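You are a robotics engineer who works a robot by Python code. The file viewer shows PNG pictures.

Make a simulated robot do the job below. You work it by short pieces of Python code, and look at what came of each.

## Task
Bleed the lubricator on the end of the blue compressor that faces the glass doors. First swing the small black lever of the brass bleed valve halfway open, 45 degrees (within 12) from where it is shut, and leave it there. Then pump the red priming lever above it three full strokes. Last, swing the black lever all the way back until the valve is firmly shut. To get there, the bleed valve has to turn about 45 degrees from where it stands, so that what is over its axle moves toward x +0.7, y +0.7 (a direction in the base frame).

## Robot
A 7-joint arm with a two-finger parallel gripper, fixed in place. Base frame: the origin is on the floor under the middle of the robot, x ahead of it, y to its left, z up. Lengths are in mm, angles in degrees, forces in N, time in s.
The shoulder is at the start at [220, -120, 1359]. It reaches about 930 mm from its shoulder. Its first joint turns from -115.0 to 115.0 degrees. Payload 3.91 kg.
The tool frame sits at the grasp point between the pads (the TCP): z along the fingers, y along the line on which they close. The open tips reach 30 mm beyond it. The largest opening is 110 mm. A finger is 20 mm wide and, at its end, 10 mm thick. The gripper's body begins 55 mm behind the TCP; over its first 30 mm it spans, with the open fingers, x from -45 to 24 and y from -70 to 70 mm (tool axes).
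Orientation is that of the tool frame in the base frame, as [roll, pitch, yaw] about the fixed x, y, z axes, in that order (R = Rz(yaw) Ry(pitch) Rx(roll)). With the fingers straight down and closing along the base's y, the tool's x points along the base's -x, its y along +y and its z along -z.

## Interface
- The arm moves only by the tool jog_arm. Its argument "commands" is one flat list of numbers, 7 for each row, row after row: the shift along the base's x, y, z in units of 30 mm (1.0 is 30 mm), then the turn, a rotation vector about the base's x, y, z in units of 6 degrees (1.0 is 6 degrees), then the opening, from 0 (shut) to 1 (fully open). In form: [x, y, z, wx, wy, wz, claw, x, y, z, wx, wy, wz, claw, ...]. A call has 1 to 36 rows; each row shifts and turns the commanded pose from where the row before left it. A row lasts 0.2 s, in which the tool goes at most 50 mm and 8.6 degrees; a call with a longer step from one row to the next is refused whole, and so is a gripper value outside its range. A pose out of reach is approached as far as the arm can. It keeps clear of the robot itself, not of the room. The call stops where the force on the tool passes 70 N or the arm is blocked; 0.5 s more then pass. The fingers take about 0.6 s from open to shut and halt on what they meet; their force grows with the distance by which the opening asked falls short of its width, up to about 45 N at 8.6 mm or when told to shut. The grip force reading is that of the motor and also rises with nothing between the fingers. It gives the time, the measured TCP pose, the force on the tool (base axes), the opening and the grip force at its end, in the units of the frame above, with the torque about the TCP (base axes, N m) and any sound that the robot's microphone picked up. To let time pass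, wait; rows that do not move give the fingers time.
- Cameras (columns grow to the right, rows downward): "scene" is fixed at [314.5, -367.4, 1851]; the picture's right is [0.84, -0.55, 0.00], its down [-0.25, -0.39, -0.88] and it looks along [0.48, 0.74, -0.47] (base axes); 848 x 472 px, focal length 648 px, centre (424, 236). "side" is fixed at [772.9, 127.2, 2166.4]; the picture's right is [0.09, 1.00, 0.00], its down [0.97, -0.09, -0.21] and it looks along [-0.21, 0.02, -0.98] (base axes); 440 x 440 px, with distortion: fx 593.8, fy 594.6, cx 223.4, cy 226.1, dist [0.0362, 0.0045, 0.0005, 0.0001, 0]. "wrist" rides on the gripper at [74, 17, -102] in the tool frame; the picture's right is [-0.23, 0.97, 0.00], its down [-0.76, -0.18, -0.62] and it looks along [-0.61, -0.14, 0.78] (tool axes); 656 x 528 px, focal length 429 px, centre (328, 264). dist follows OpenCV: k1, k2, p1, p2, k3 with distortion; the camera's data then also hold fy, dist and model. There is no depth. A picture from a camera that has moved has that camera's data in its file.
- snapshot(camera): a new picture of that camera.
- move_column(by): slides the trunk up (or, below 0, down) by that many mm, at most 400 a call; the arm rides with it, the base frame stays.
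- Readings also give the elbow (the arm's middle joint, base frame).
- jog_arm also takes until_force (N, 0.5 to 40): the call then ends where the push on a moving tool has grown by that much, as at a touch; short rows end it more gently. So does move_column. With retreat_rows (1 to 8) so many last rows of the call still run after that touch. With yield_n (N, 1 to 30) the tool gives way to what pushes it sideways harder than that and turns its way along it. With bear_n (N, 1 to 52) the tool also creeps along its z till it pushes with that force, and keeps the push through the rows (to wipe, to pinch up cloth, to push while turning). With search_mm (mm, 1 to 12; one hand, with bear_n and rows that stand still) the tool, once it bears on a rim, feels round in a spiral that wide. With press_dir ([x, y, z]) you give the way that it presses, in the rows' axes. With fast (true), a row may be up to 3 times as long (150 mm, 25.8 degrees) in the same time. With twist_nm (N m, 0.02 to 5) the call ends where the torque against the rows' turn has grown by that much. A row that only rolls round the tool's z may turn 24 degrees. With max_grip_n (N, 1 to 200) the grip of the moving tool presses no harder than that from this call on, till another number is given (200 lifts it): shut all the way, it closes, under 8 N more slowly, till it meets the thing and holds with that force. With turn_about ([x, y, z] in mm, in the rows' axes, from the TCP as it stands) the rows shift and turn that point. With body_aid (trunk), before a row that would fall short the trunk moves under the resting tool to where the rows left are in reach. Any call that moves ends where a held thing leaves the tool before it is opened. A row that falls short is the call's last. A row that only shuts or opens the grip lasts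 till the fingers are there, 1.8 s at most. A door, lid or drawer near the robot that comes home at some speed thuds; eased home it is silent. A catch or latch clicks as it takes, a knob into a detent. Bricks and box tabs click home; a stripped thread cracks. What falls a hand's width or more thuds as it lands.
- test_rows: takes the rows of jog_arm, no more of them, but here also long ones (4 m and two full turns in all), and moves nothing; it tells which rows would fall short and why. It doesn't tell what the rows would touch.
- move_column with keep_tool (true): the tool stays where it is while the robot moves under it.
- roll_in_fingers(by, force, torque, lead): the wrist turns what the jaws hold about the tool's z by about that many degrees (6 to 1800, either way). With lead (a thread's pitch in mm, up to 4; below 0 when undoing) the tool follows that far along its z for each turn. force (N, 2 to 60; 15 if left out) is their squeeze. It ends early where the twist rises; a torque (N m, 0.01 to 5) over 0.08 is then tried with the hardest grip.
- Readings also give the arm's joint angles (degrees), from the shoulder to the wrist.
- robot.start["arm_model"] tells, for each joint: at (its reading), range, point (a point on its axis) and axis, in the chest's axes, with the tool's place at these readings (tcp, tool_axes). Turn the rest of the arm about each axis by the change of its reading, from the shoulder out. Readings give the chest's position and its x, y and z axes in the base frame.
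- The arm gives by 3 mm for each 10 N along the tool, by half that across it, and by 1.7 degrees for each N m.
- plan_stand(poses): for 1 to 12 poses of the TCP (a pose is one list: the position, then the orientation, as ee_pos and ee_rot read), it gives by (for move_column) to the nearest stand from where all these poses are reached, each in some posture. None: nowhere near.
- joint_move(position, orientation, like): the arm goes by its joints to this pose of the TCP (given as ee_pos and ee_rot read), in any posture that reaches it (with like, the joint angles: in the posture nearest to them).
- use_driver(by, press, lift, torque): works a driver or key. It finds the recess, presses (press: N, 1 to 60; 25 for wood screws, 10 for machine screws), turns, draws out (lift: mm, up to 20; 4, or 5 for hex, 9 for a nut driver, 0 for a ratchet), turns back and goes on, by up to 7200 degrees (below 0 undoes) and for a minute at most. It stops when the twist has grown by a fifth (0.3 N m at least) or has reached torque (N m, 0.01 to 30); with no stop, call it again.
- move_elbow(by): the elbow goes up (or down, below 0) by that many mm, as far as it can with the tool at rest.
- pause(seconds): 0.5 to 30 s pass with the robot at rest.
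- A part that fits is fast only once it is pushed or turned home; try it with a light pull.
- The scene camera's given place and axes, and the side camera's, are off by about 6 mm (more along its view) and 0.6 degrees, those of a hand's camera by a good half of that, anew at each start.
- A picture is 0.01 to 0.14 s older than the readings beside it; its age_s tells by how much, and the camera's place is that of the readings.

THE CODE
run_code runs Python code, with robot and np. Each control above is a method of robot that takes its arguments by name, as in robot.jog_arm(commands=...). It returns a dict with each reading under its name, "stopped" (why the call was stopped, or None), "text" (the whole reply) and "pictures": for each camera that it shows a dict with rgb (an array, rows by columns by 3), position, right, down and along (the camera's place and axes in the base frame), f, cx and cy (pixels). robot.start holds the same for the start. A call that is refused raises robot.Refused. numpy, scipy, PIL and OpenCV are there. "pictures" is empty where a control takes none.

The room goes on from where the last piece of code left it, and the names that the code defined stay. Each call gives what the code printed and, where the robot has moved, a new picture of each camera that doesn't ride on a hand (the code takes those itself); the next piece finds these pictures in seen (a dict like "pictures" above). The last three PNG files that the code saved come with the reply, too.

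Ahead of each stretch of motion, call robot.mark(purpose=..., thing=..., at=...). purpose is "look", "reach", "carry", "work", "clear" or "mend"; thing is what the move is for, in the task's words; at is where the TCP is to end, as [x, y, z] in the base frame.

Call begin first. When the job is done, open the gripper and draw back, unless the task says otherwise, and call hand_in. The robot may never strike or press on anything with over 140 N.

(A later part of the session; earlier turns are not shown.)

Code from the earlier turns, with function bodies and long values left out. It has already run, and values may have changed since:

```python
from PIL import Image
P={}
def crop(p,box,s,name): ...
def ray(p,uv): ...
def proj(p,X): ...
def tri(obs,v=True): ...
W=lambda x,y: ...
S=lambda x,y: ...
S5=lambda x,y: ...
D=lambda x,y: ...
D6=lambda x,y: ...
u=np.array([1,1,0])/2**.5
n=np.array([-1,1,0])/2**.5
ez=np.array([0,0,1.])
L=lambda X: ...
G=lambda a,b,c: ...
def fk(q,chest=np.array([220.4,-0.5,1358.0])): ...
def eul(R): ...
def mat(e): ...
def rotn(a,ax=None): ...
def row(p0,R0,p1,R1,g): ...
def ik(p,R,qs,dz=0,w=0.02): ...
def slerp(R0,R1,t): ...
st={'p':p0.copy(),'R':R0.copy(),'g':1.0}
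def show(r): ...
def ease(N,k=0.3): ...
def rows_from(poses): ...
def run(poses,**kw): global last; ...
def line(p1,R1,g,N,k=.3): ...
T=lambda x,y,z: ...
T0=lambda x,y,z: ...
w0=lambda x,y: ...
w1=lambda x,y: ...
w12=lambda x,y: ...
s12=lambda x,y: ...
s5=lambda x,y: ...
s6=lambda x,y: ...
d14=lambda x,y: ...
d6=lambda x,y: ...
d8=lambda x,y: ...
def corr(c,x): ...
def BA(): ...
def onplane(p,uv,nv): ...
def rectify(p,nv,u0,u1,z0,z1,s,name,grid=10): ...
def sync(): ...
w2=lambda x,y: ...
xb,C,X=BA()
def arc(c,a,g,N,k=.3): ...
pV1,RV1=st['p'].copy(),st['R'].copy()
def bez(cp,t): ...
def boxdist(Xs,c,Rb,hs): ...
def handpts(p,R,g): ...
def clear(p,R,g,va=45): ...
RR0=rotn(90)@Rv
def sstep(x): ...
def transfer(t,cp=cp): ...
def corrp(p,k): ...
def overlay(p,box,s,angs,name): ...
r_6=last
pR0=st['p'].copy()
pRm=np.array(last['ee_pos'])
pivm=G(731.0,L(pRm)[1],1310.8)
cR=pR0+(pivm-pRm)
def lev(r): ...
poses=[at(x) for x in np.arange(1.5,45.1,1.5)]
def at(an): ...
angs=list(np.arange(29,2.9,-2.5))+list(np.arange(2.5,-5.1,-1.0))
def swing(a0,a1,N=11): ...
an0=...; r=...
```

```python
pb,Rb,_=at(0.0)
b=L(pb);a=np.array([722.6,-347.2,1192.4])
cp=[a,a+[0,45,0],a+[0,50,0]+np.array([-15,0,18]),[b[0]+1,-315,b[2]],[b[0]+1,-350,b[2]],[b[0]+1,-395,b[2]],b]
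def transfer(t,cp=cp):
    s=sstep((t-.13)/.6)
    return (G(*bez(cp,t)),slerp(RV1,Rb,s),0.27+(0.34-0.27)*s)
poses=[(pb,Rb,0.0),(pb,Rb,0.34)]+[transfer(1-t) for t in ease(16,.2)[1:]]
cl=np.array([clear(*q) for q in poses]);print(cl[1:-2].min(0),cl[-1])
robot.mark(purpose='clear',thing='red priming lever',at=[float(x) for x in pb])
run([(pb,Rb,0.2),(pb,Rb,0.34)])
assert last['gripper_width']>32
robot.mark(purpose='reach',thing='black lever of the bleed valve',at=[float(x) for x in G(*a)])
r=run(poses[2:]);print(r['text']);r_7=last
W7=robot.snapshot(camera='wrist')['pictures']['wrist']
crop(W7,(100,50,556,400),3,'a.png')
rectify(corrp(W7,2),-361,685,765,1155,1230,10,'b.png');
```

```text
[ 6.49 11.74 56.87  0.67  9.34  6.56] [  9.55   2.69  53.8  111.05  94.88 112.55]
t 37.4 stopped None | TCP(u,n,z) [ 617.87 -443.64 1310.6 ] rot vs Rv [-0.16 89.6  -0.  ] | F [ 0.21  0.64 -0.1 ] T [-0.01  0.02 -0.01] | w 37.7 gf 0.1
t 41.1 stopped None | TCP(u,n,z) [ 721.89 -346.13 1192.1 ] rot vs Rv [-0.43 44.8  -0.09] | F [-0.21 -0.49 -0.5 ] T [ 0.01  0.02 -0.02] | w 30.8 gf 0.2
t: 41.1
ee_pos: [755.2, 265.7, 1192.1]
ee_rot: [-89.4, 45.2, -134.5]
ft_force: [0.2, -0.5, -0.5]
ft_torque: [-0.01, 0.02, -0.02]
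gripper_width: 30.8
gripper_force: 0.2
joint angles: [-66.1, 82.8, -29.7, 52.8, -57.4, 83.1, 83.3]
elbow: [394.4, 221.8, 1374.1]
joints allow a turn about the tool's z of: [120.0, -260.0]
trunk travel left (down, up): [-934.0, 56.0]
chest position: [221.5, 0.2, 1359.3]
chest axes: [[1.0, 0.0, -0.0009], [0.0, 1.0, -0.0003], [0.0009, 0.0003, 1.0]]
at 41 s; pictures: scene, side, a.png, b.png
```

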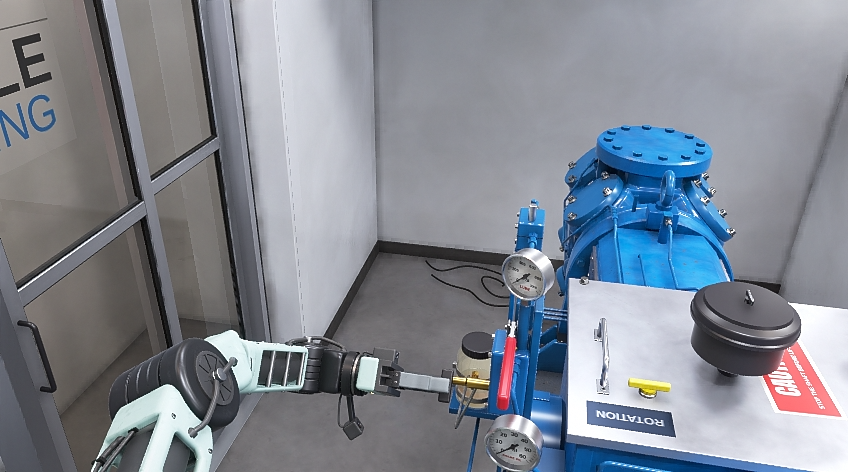

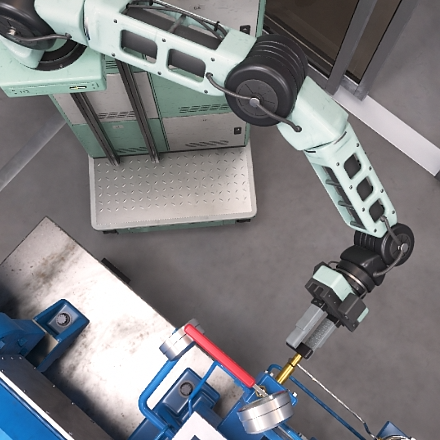

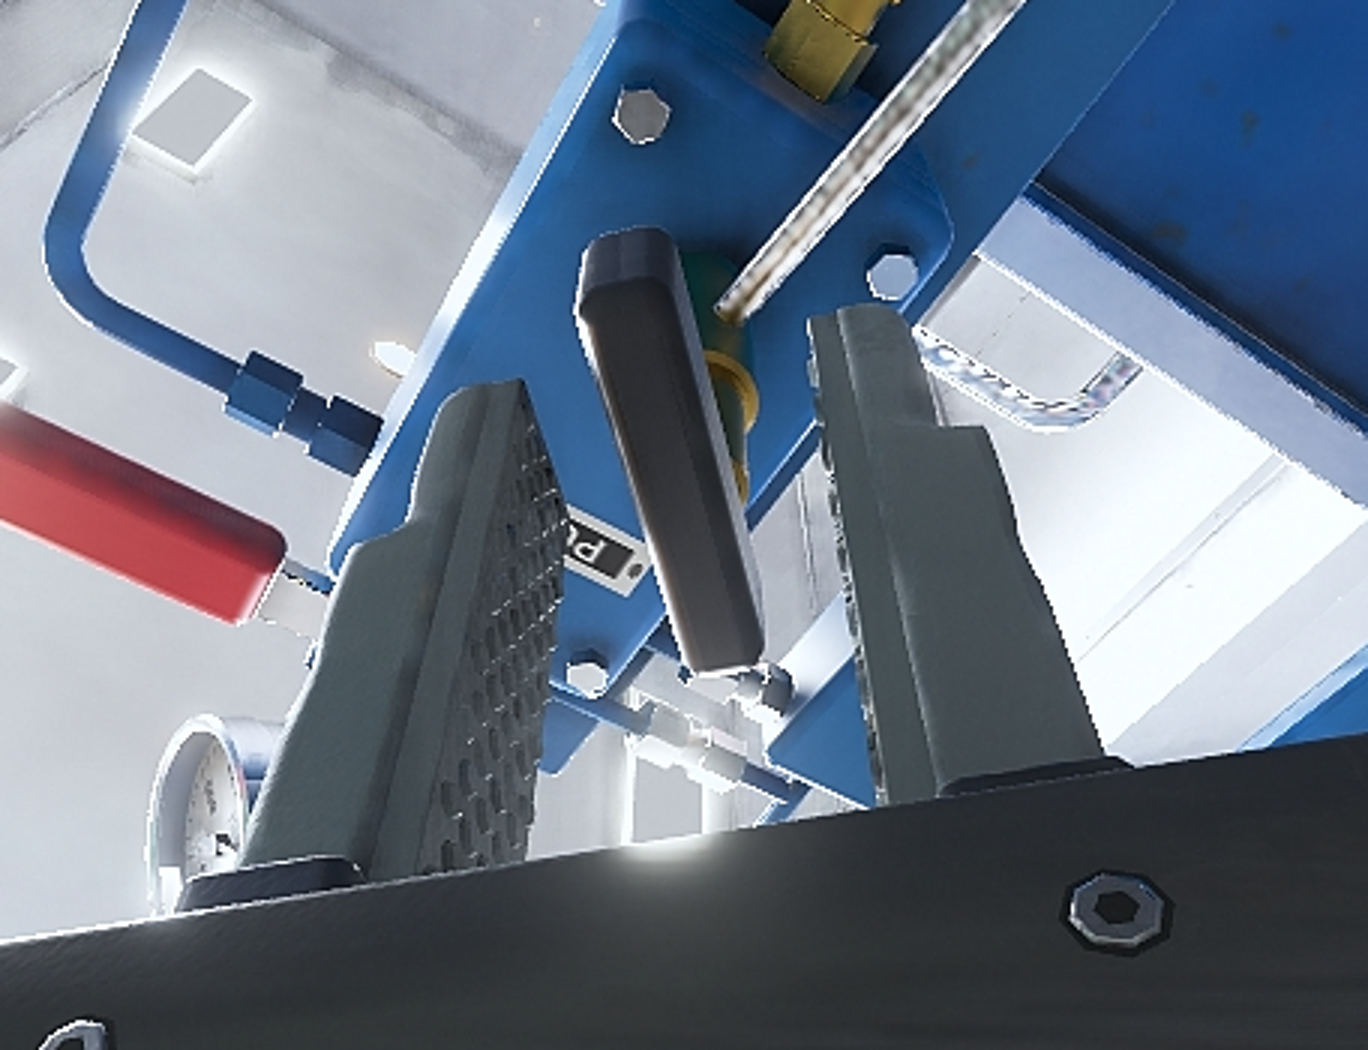

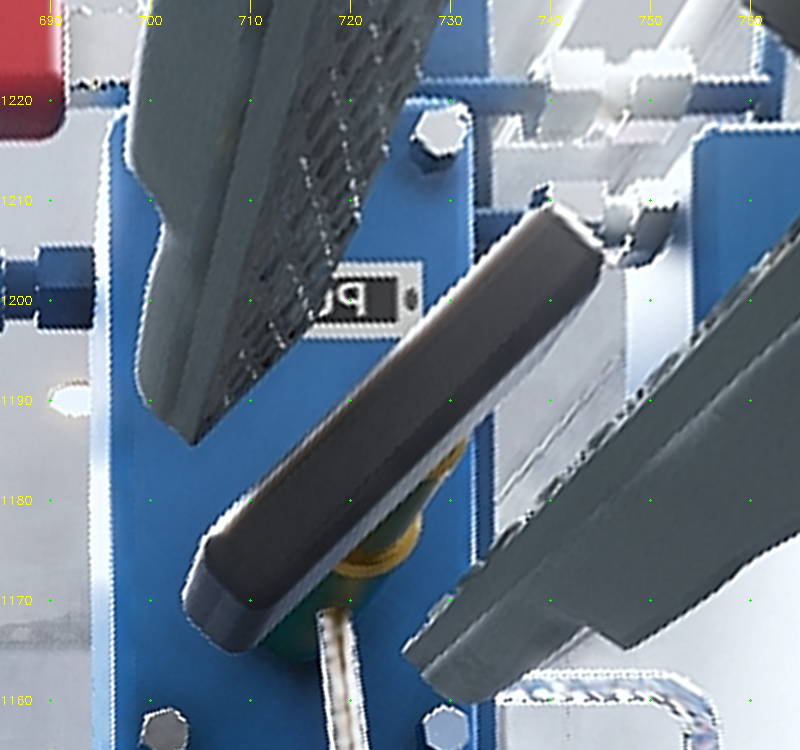

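```python
pg=st['p']-0.7*n;Rg=st['R'].copy()
r=run([(pg,Rg,0.15),(pg,Rg,0.0),(pg,Rg,0.0)])
assert 8<r['gripper_width']<12
cV=pg+rotn(45.5)@(11.3*ez)
def vat(d): return (cV+rotn(-d)@(pg-cV),rotn(-d)@Rg,0.0)
ds=[1.5,5,10,16,22,28,33,37,40,42,43.5,44.5,45.3,46.1,46.9,47.7,48.5,49.3]
robot.mark(purpose='work',thing='black lever of the bleed valve',at=[float(x) for x in vat(46)[0]])
r=run([vat(d) for d in ds],twist_nm=0.6);print(r['text']);r_8=last
W8=robot.snapshot(camera='wrist')['pictures']['wrist']
crop(W8,(100,50,556,400),3,'a.png')
rectify(corrp(W8,2),-361,700,765,1150,1230,10,'b.png');
```

```text
t 42.5 stopped None | TCP(u,n,z) [ 722.45 -347.4  1193.6 ] rot vs Rv [-0.35 44.8  -0.09] | F [-2.62 -0.64  2.8 ] T [ 0.22 -0.11  0.09] | w 9.5 gf 44.9
t 46.1 stopped stopped in row 16: the torque grew by the amount asked; the commanded pose is now the measured one | TCP(u,n,z) [ 729.52 -347.4  1187.6 ] rot vs Rv [-0.23 -0.19  0.1 ] | F [ 0.71 -1.13 -0.4 ] T [-0.02  0.05  0.  ] | w 9.5 gf 45.5
t: 46.1
ee_pos: [761.5, 270.2, 1187.6]
ee_rot: [40.1, 89.7, -4.8]
ft_force: [1.3, -0.3, -0.4]
ft_torque: [-0.05, 0.02, 0.0]
gripper_width: 9.5
gripper_force: 45.5
joint angles: [-67.1, 85.7, -35.5, 48.9, -51.3, 82.0, 124.9]
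elbow: [390.9, 224.4, 1356.4]
joints allow a turn about the tool's z of: [50.0, -300.0]
trunk travel left (down, up): [-934.0, 56.0]
chest position: [221.5, 0.1, 1359.2]
chest axes: [[1.0, 0.0, -0.001], [0.0, 1.0, -0.0003], [0.001, 0.0003, 1.0]]
stopped in row 16: the torque grew by the amount asked; the commanded pose is now the measured one
at 46 s; pictures: scene, side, a.png, b.png
```

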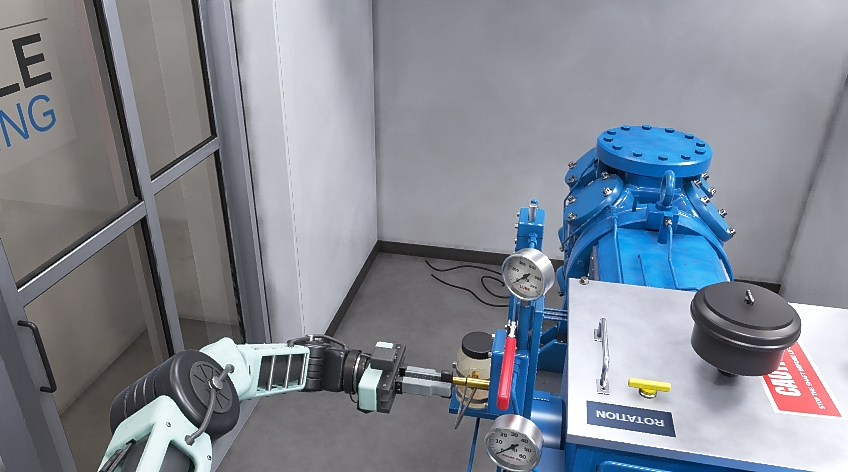

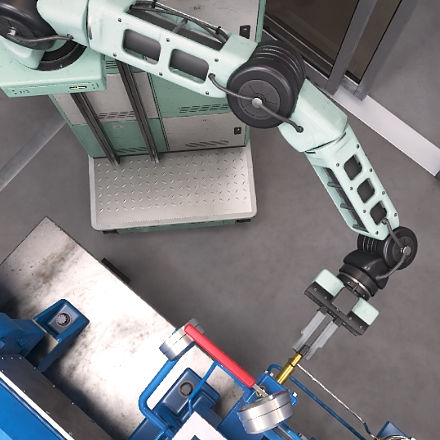

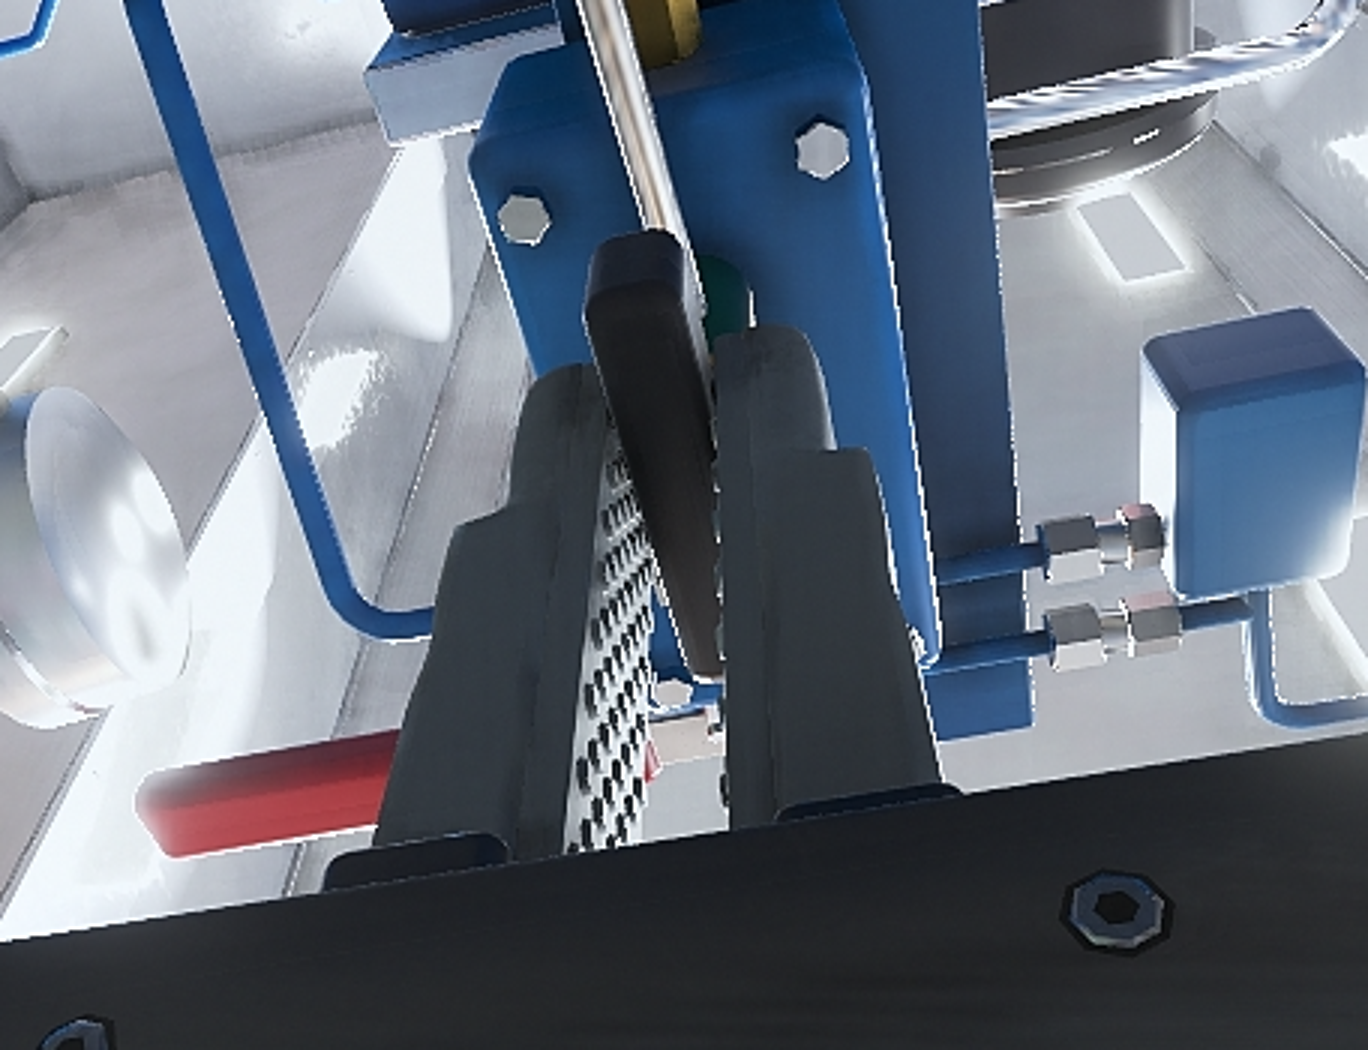

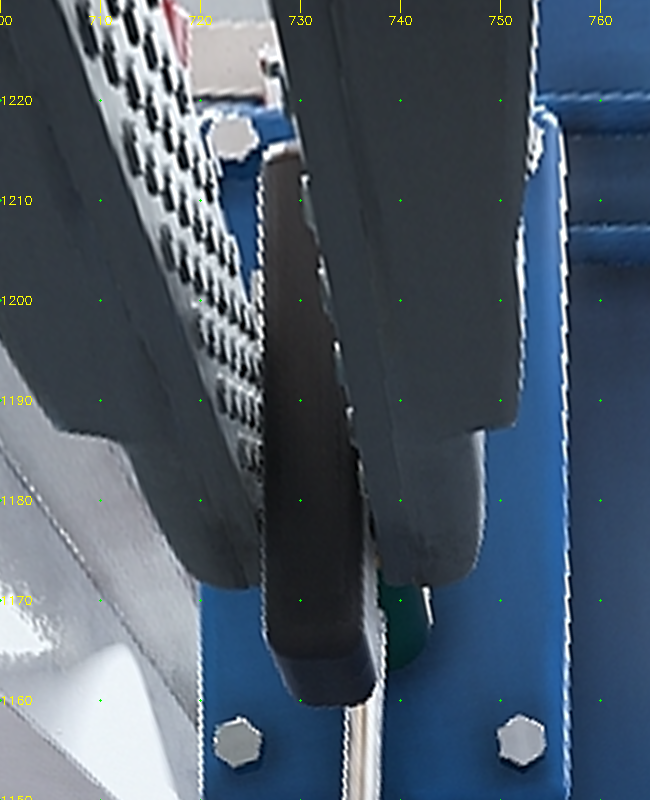

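```python
pe=st['p']+100*n
robot.mark(purpose='clear',thing='black lever of the bleed valve',at=[float(x) for x in pe])
st['g']=0.3
poses=[(st['p'].copy(),st['R'].copy(),0.3)]+line(pe,st['R'],0.8,8)
r=run(poses);print(r['text'])
W9=robot.snapshot(camera='wrist')['pictures']['wrist']
crop(W9,(0,0,656,528),2,'a.png')
i0=rectify(C['W1'],-361,700,765,1150,1230,8,'b.png');i1=rectify(corrp(W9,2),-361,700,765,1150,1230,8,'b.png')
Image.fromarray(np.hstack([i0,i1])).save('b.png')
cr=lambda p:np.array(Image.fromarray(p['rgb']).crop((430,300,550,440)).resize((600,700),Image.BICUBIC))
Image.fromarray(np.hstack([cr(P['scene']),cr(robot.snapshot(camera='scene')['pictures']['scene'])])).save('c.png')
```

```text
t 49.1 stopped None | TCP(u,n,z) [ 730.23 -246.43 1188.2 ] rot vs Rv [-0.5   0.05  0.  ] | F [ 1.34 -0.49  0.1 ] T [ 0.02 -0.04  0.  ] | w 89.2 gf 0.1
t: 49.1
ee_pos: [690.6, 342.1, 1188.2]
ee_rot: [-6.3, 89.5, -51.3]
ft_force: [1.3, 0.6, 0.1]
ft_torque: [0.04, -0.01, 0.0]
gripper_width: 89.2
gripper_force: 0.1
joint angles: [-71.5, 90.0, -33.9, 36.1, -48.6, 94.0, 119.3]
elbow: [361.0, 235.0, 1328.9]
joints allow a turn about the tool's z of: [60.0, -290.0]
trunk travel left (down, up): [-934.0, 56.0]
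chest position: [221.3, 0.3, 1359.3]
chest axes: [[1.0, 0.0, -0.0008], [0.0, 1.0, -0.0004], [0.0008, 0.0004, 1.0]]
at 49 s; pictures: scene, side, a.png, b.png, c.png
```

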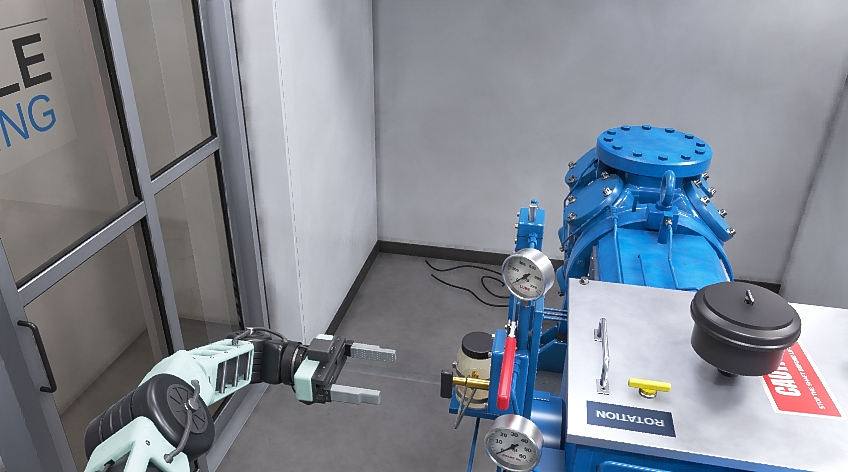

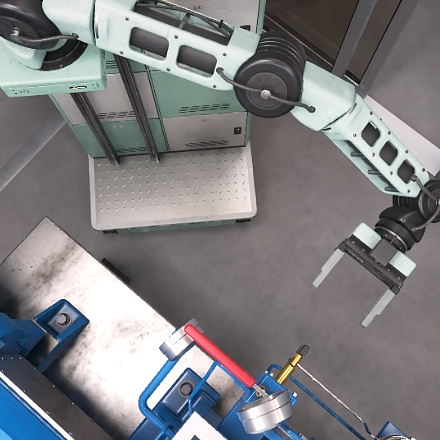

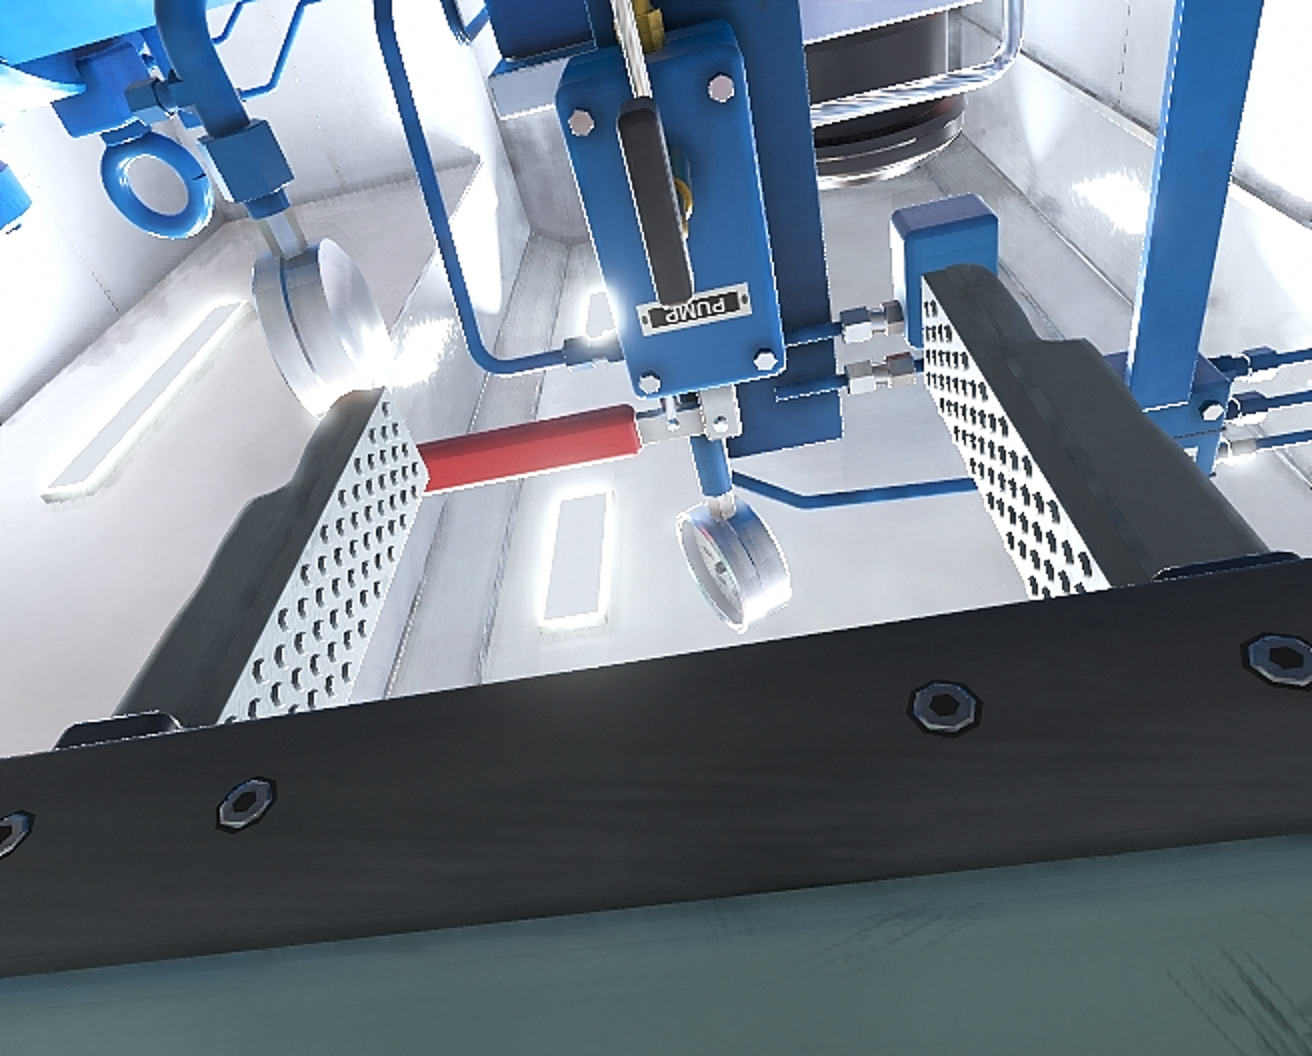

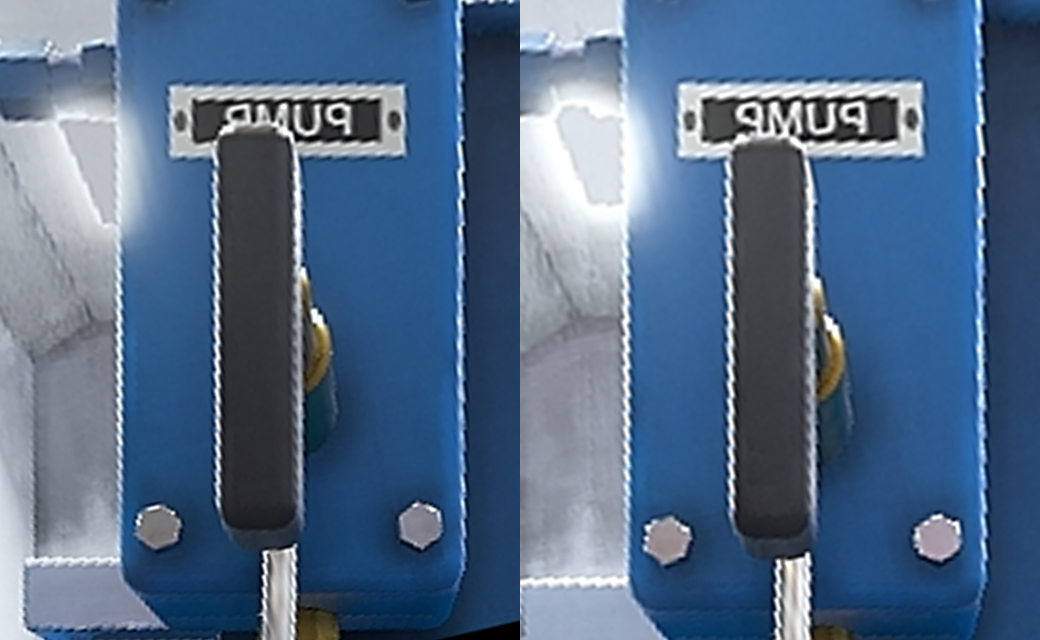

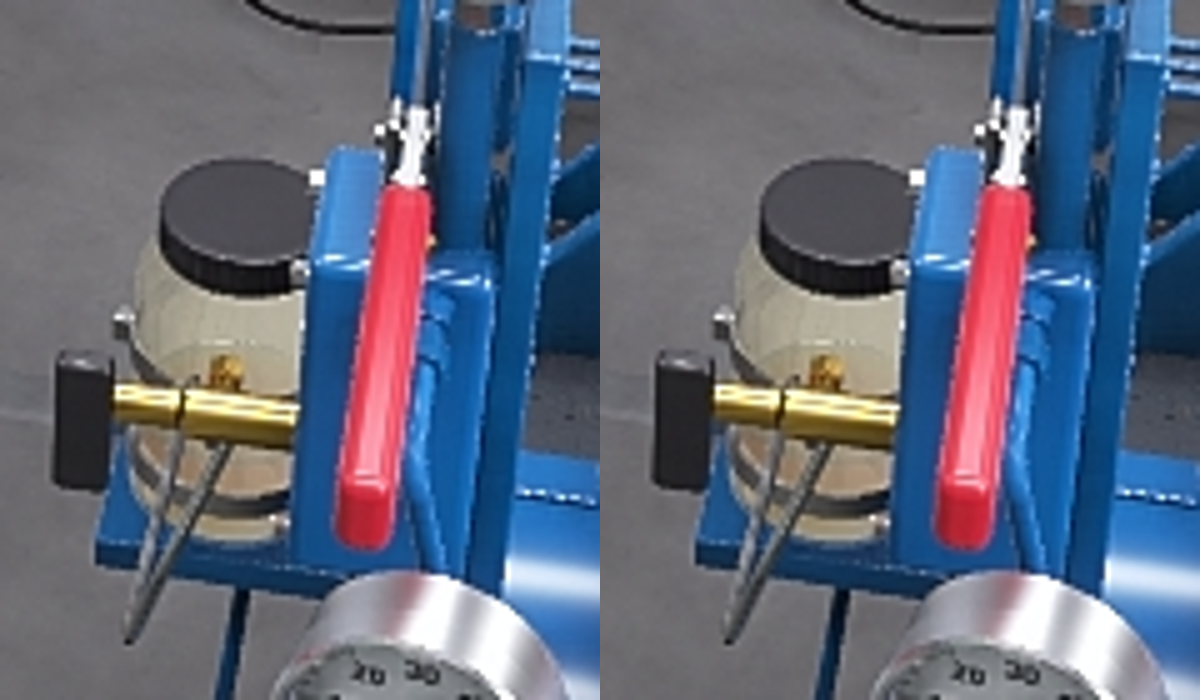

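Request:
hand_in()

```text
Handed in.
```

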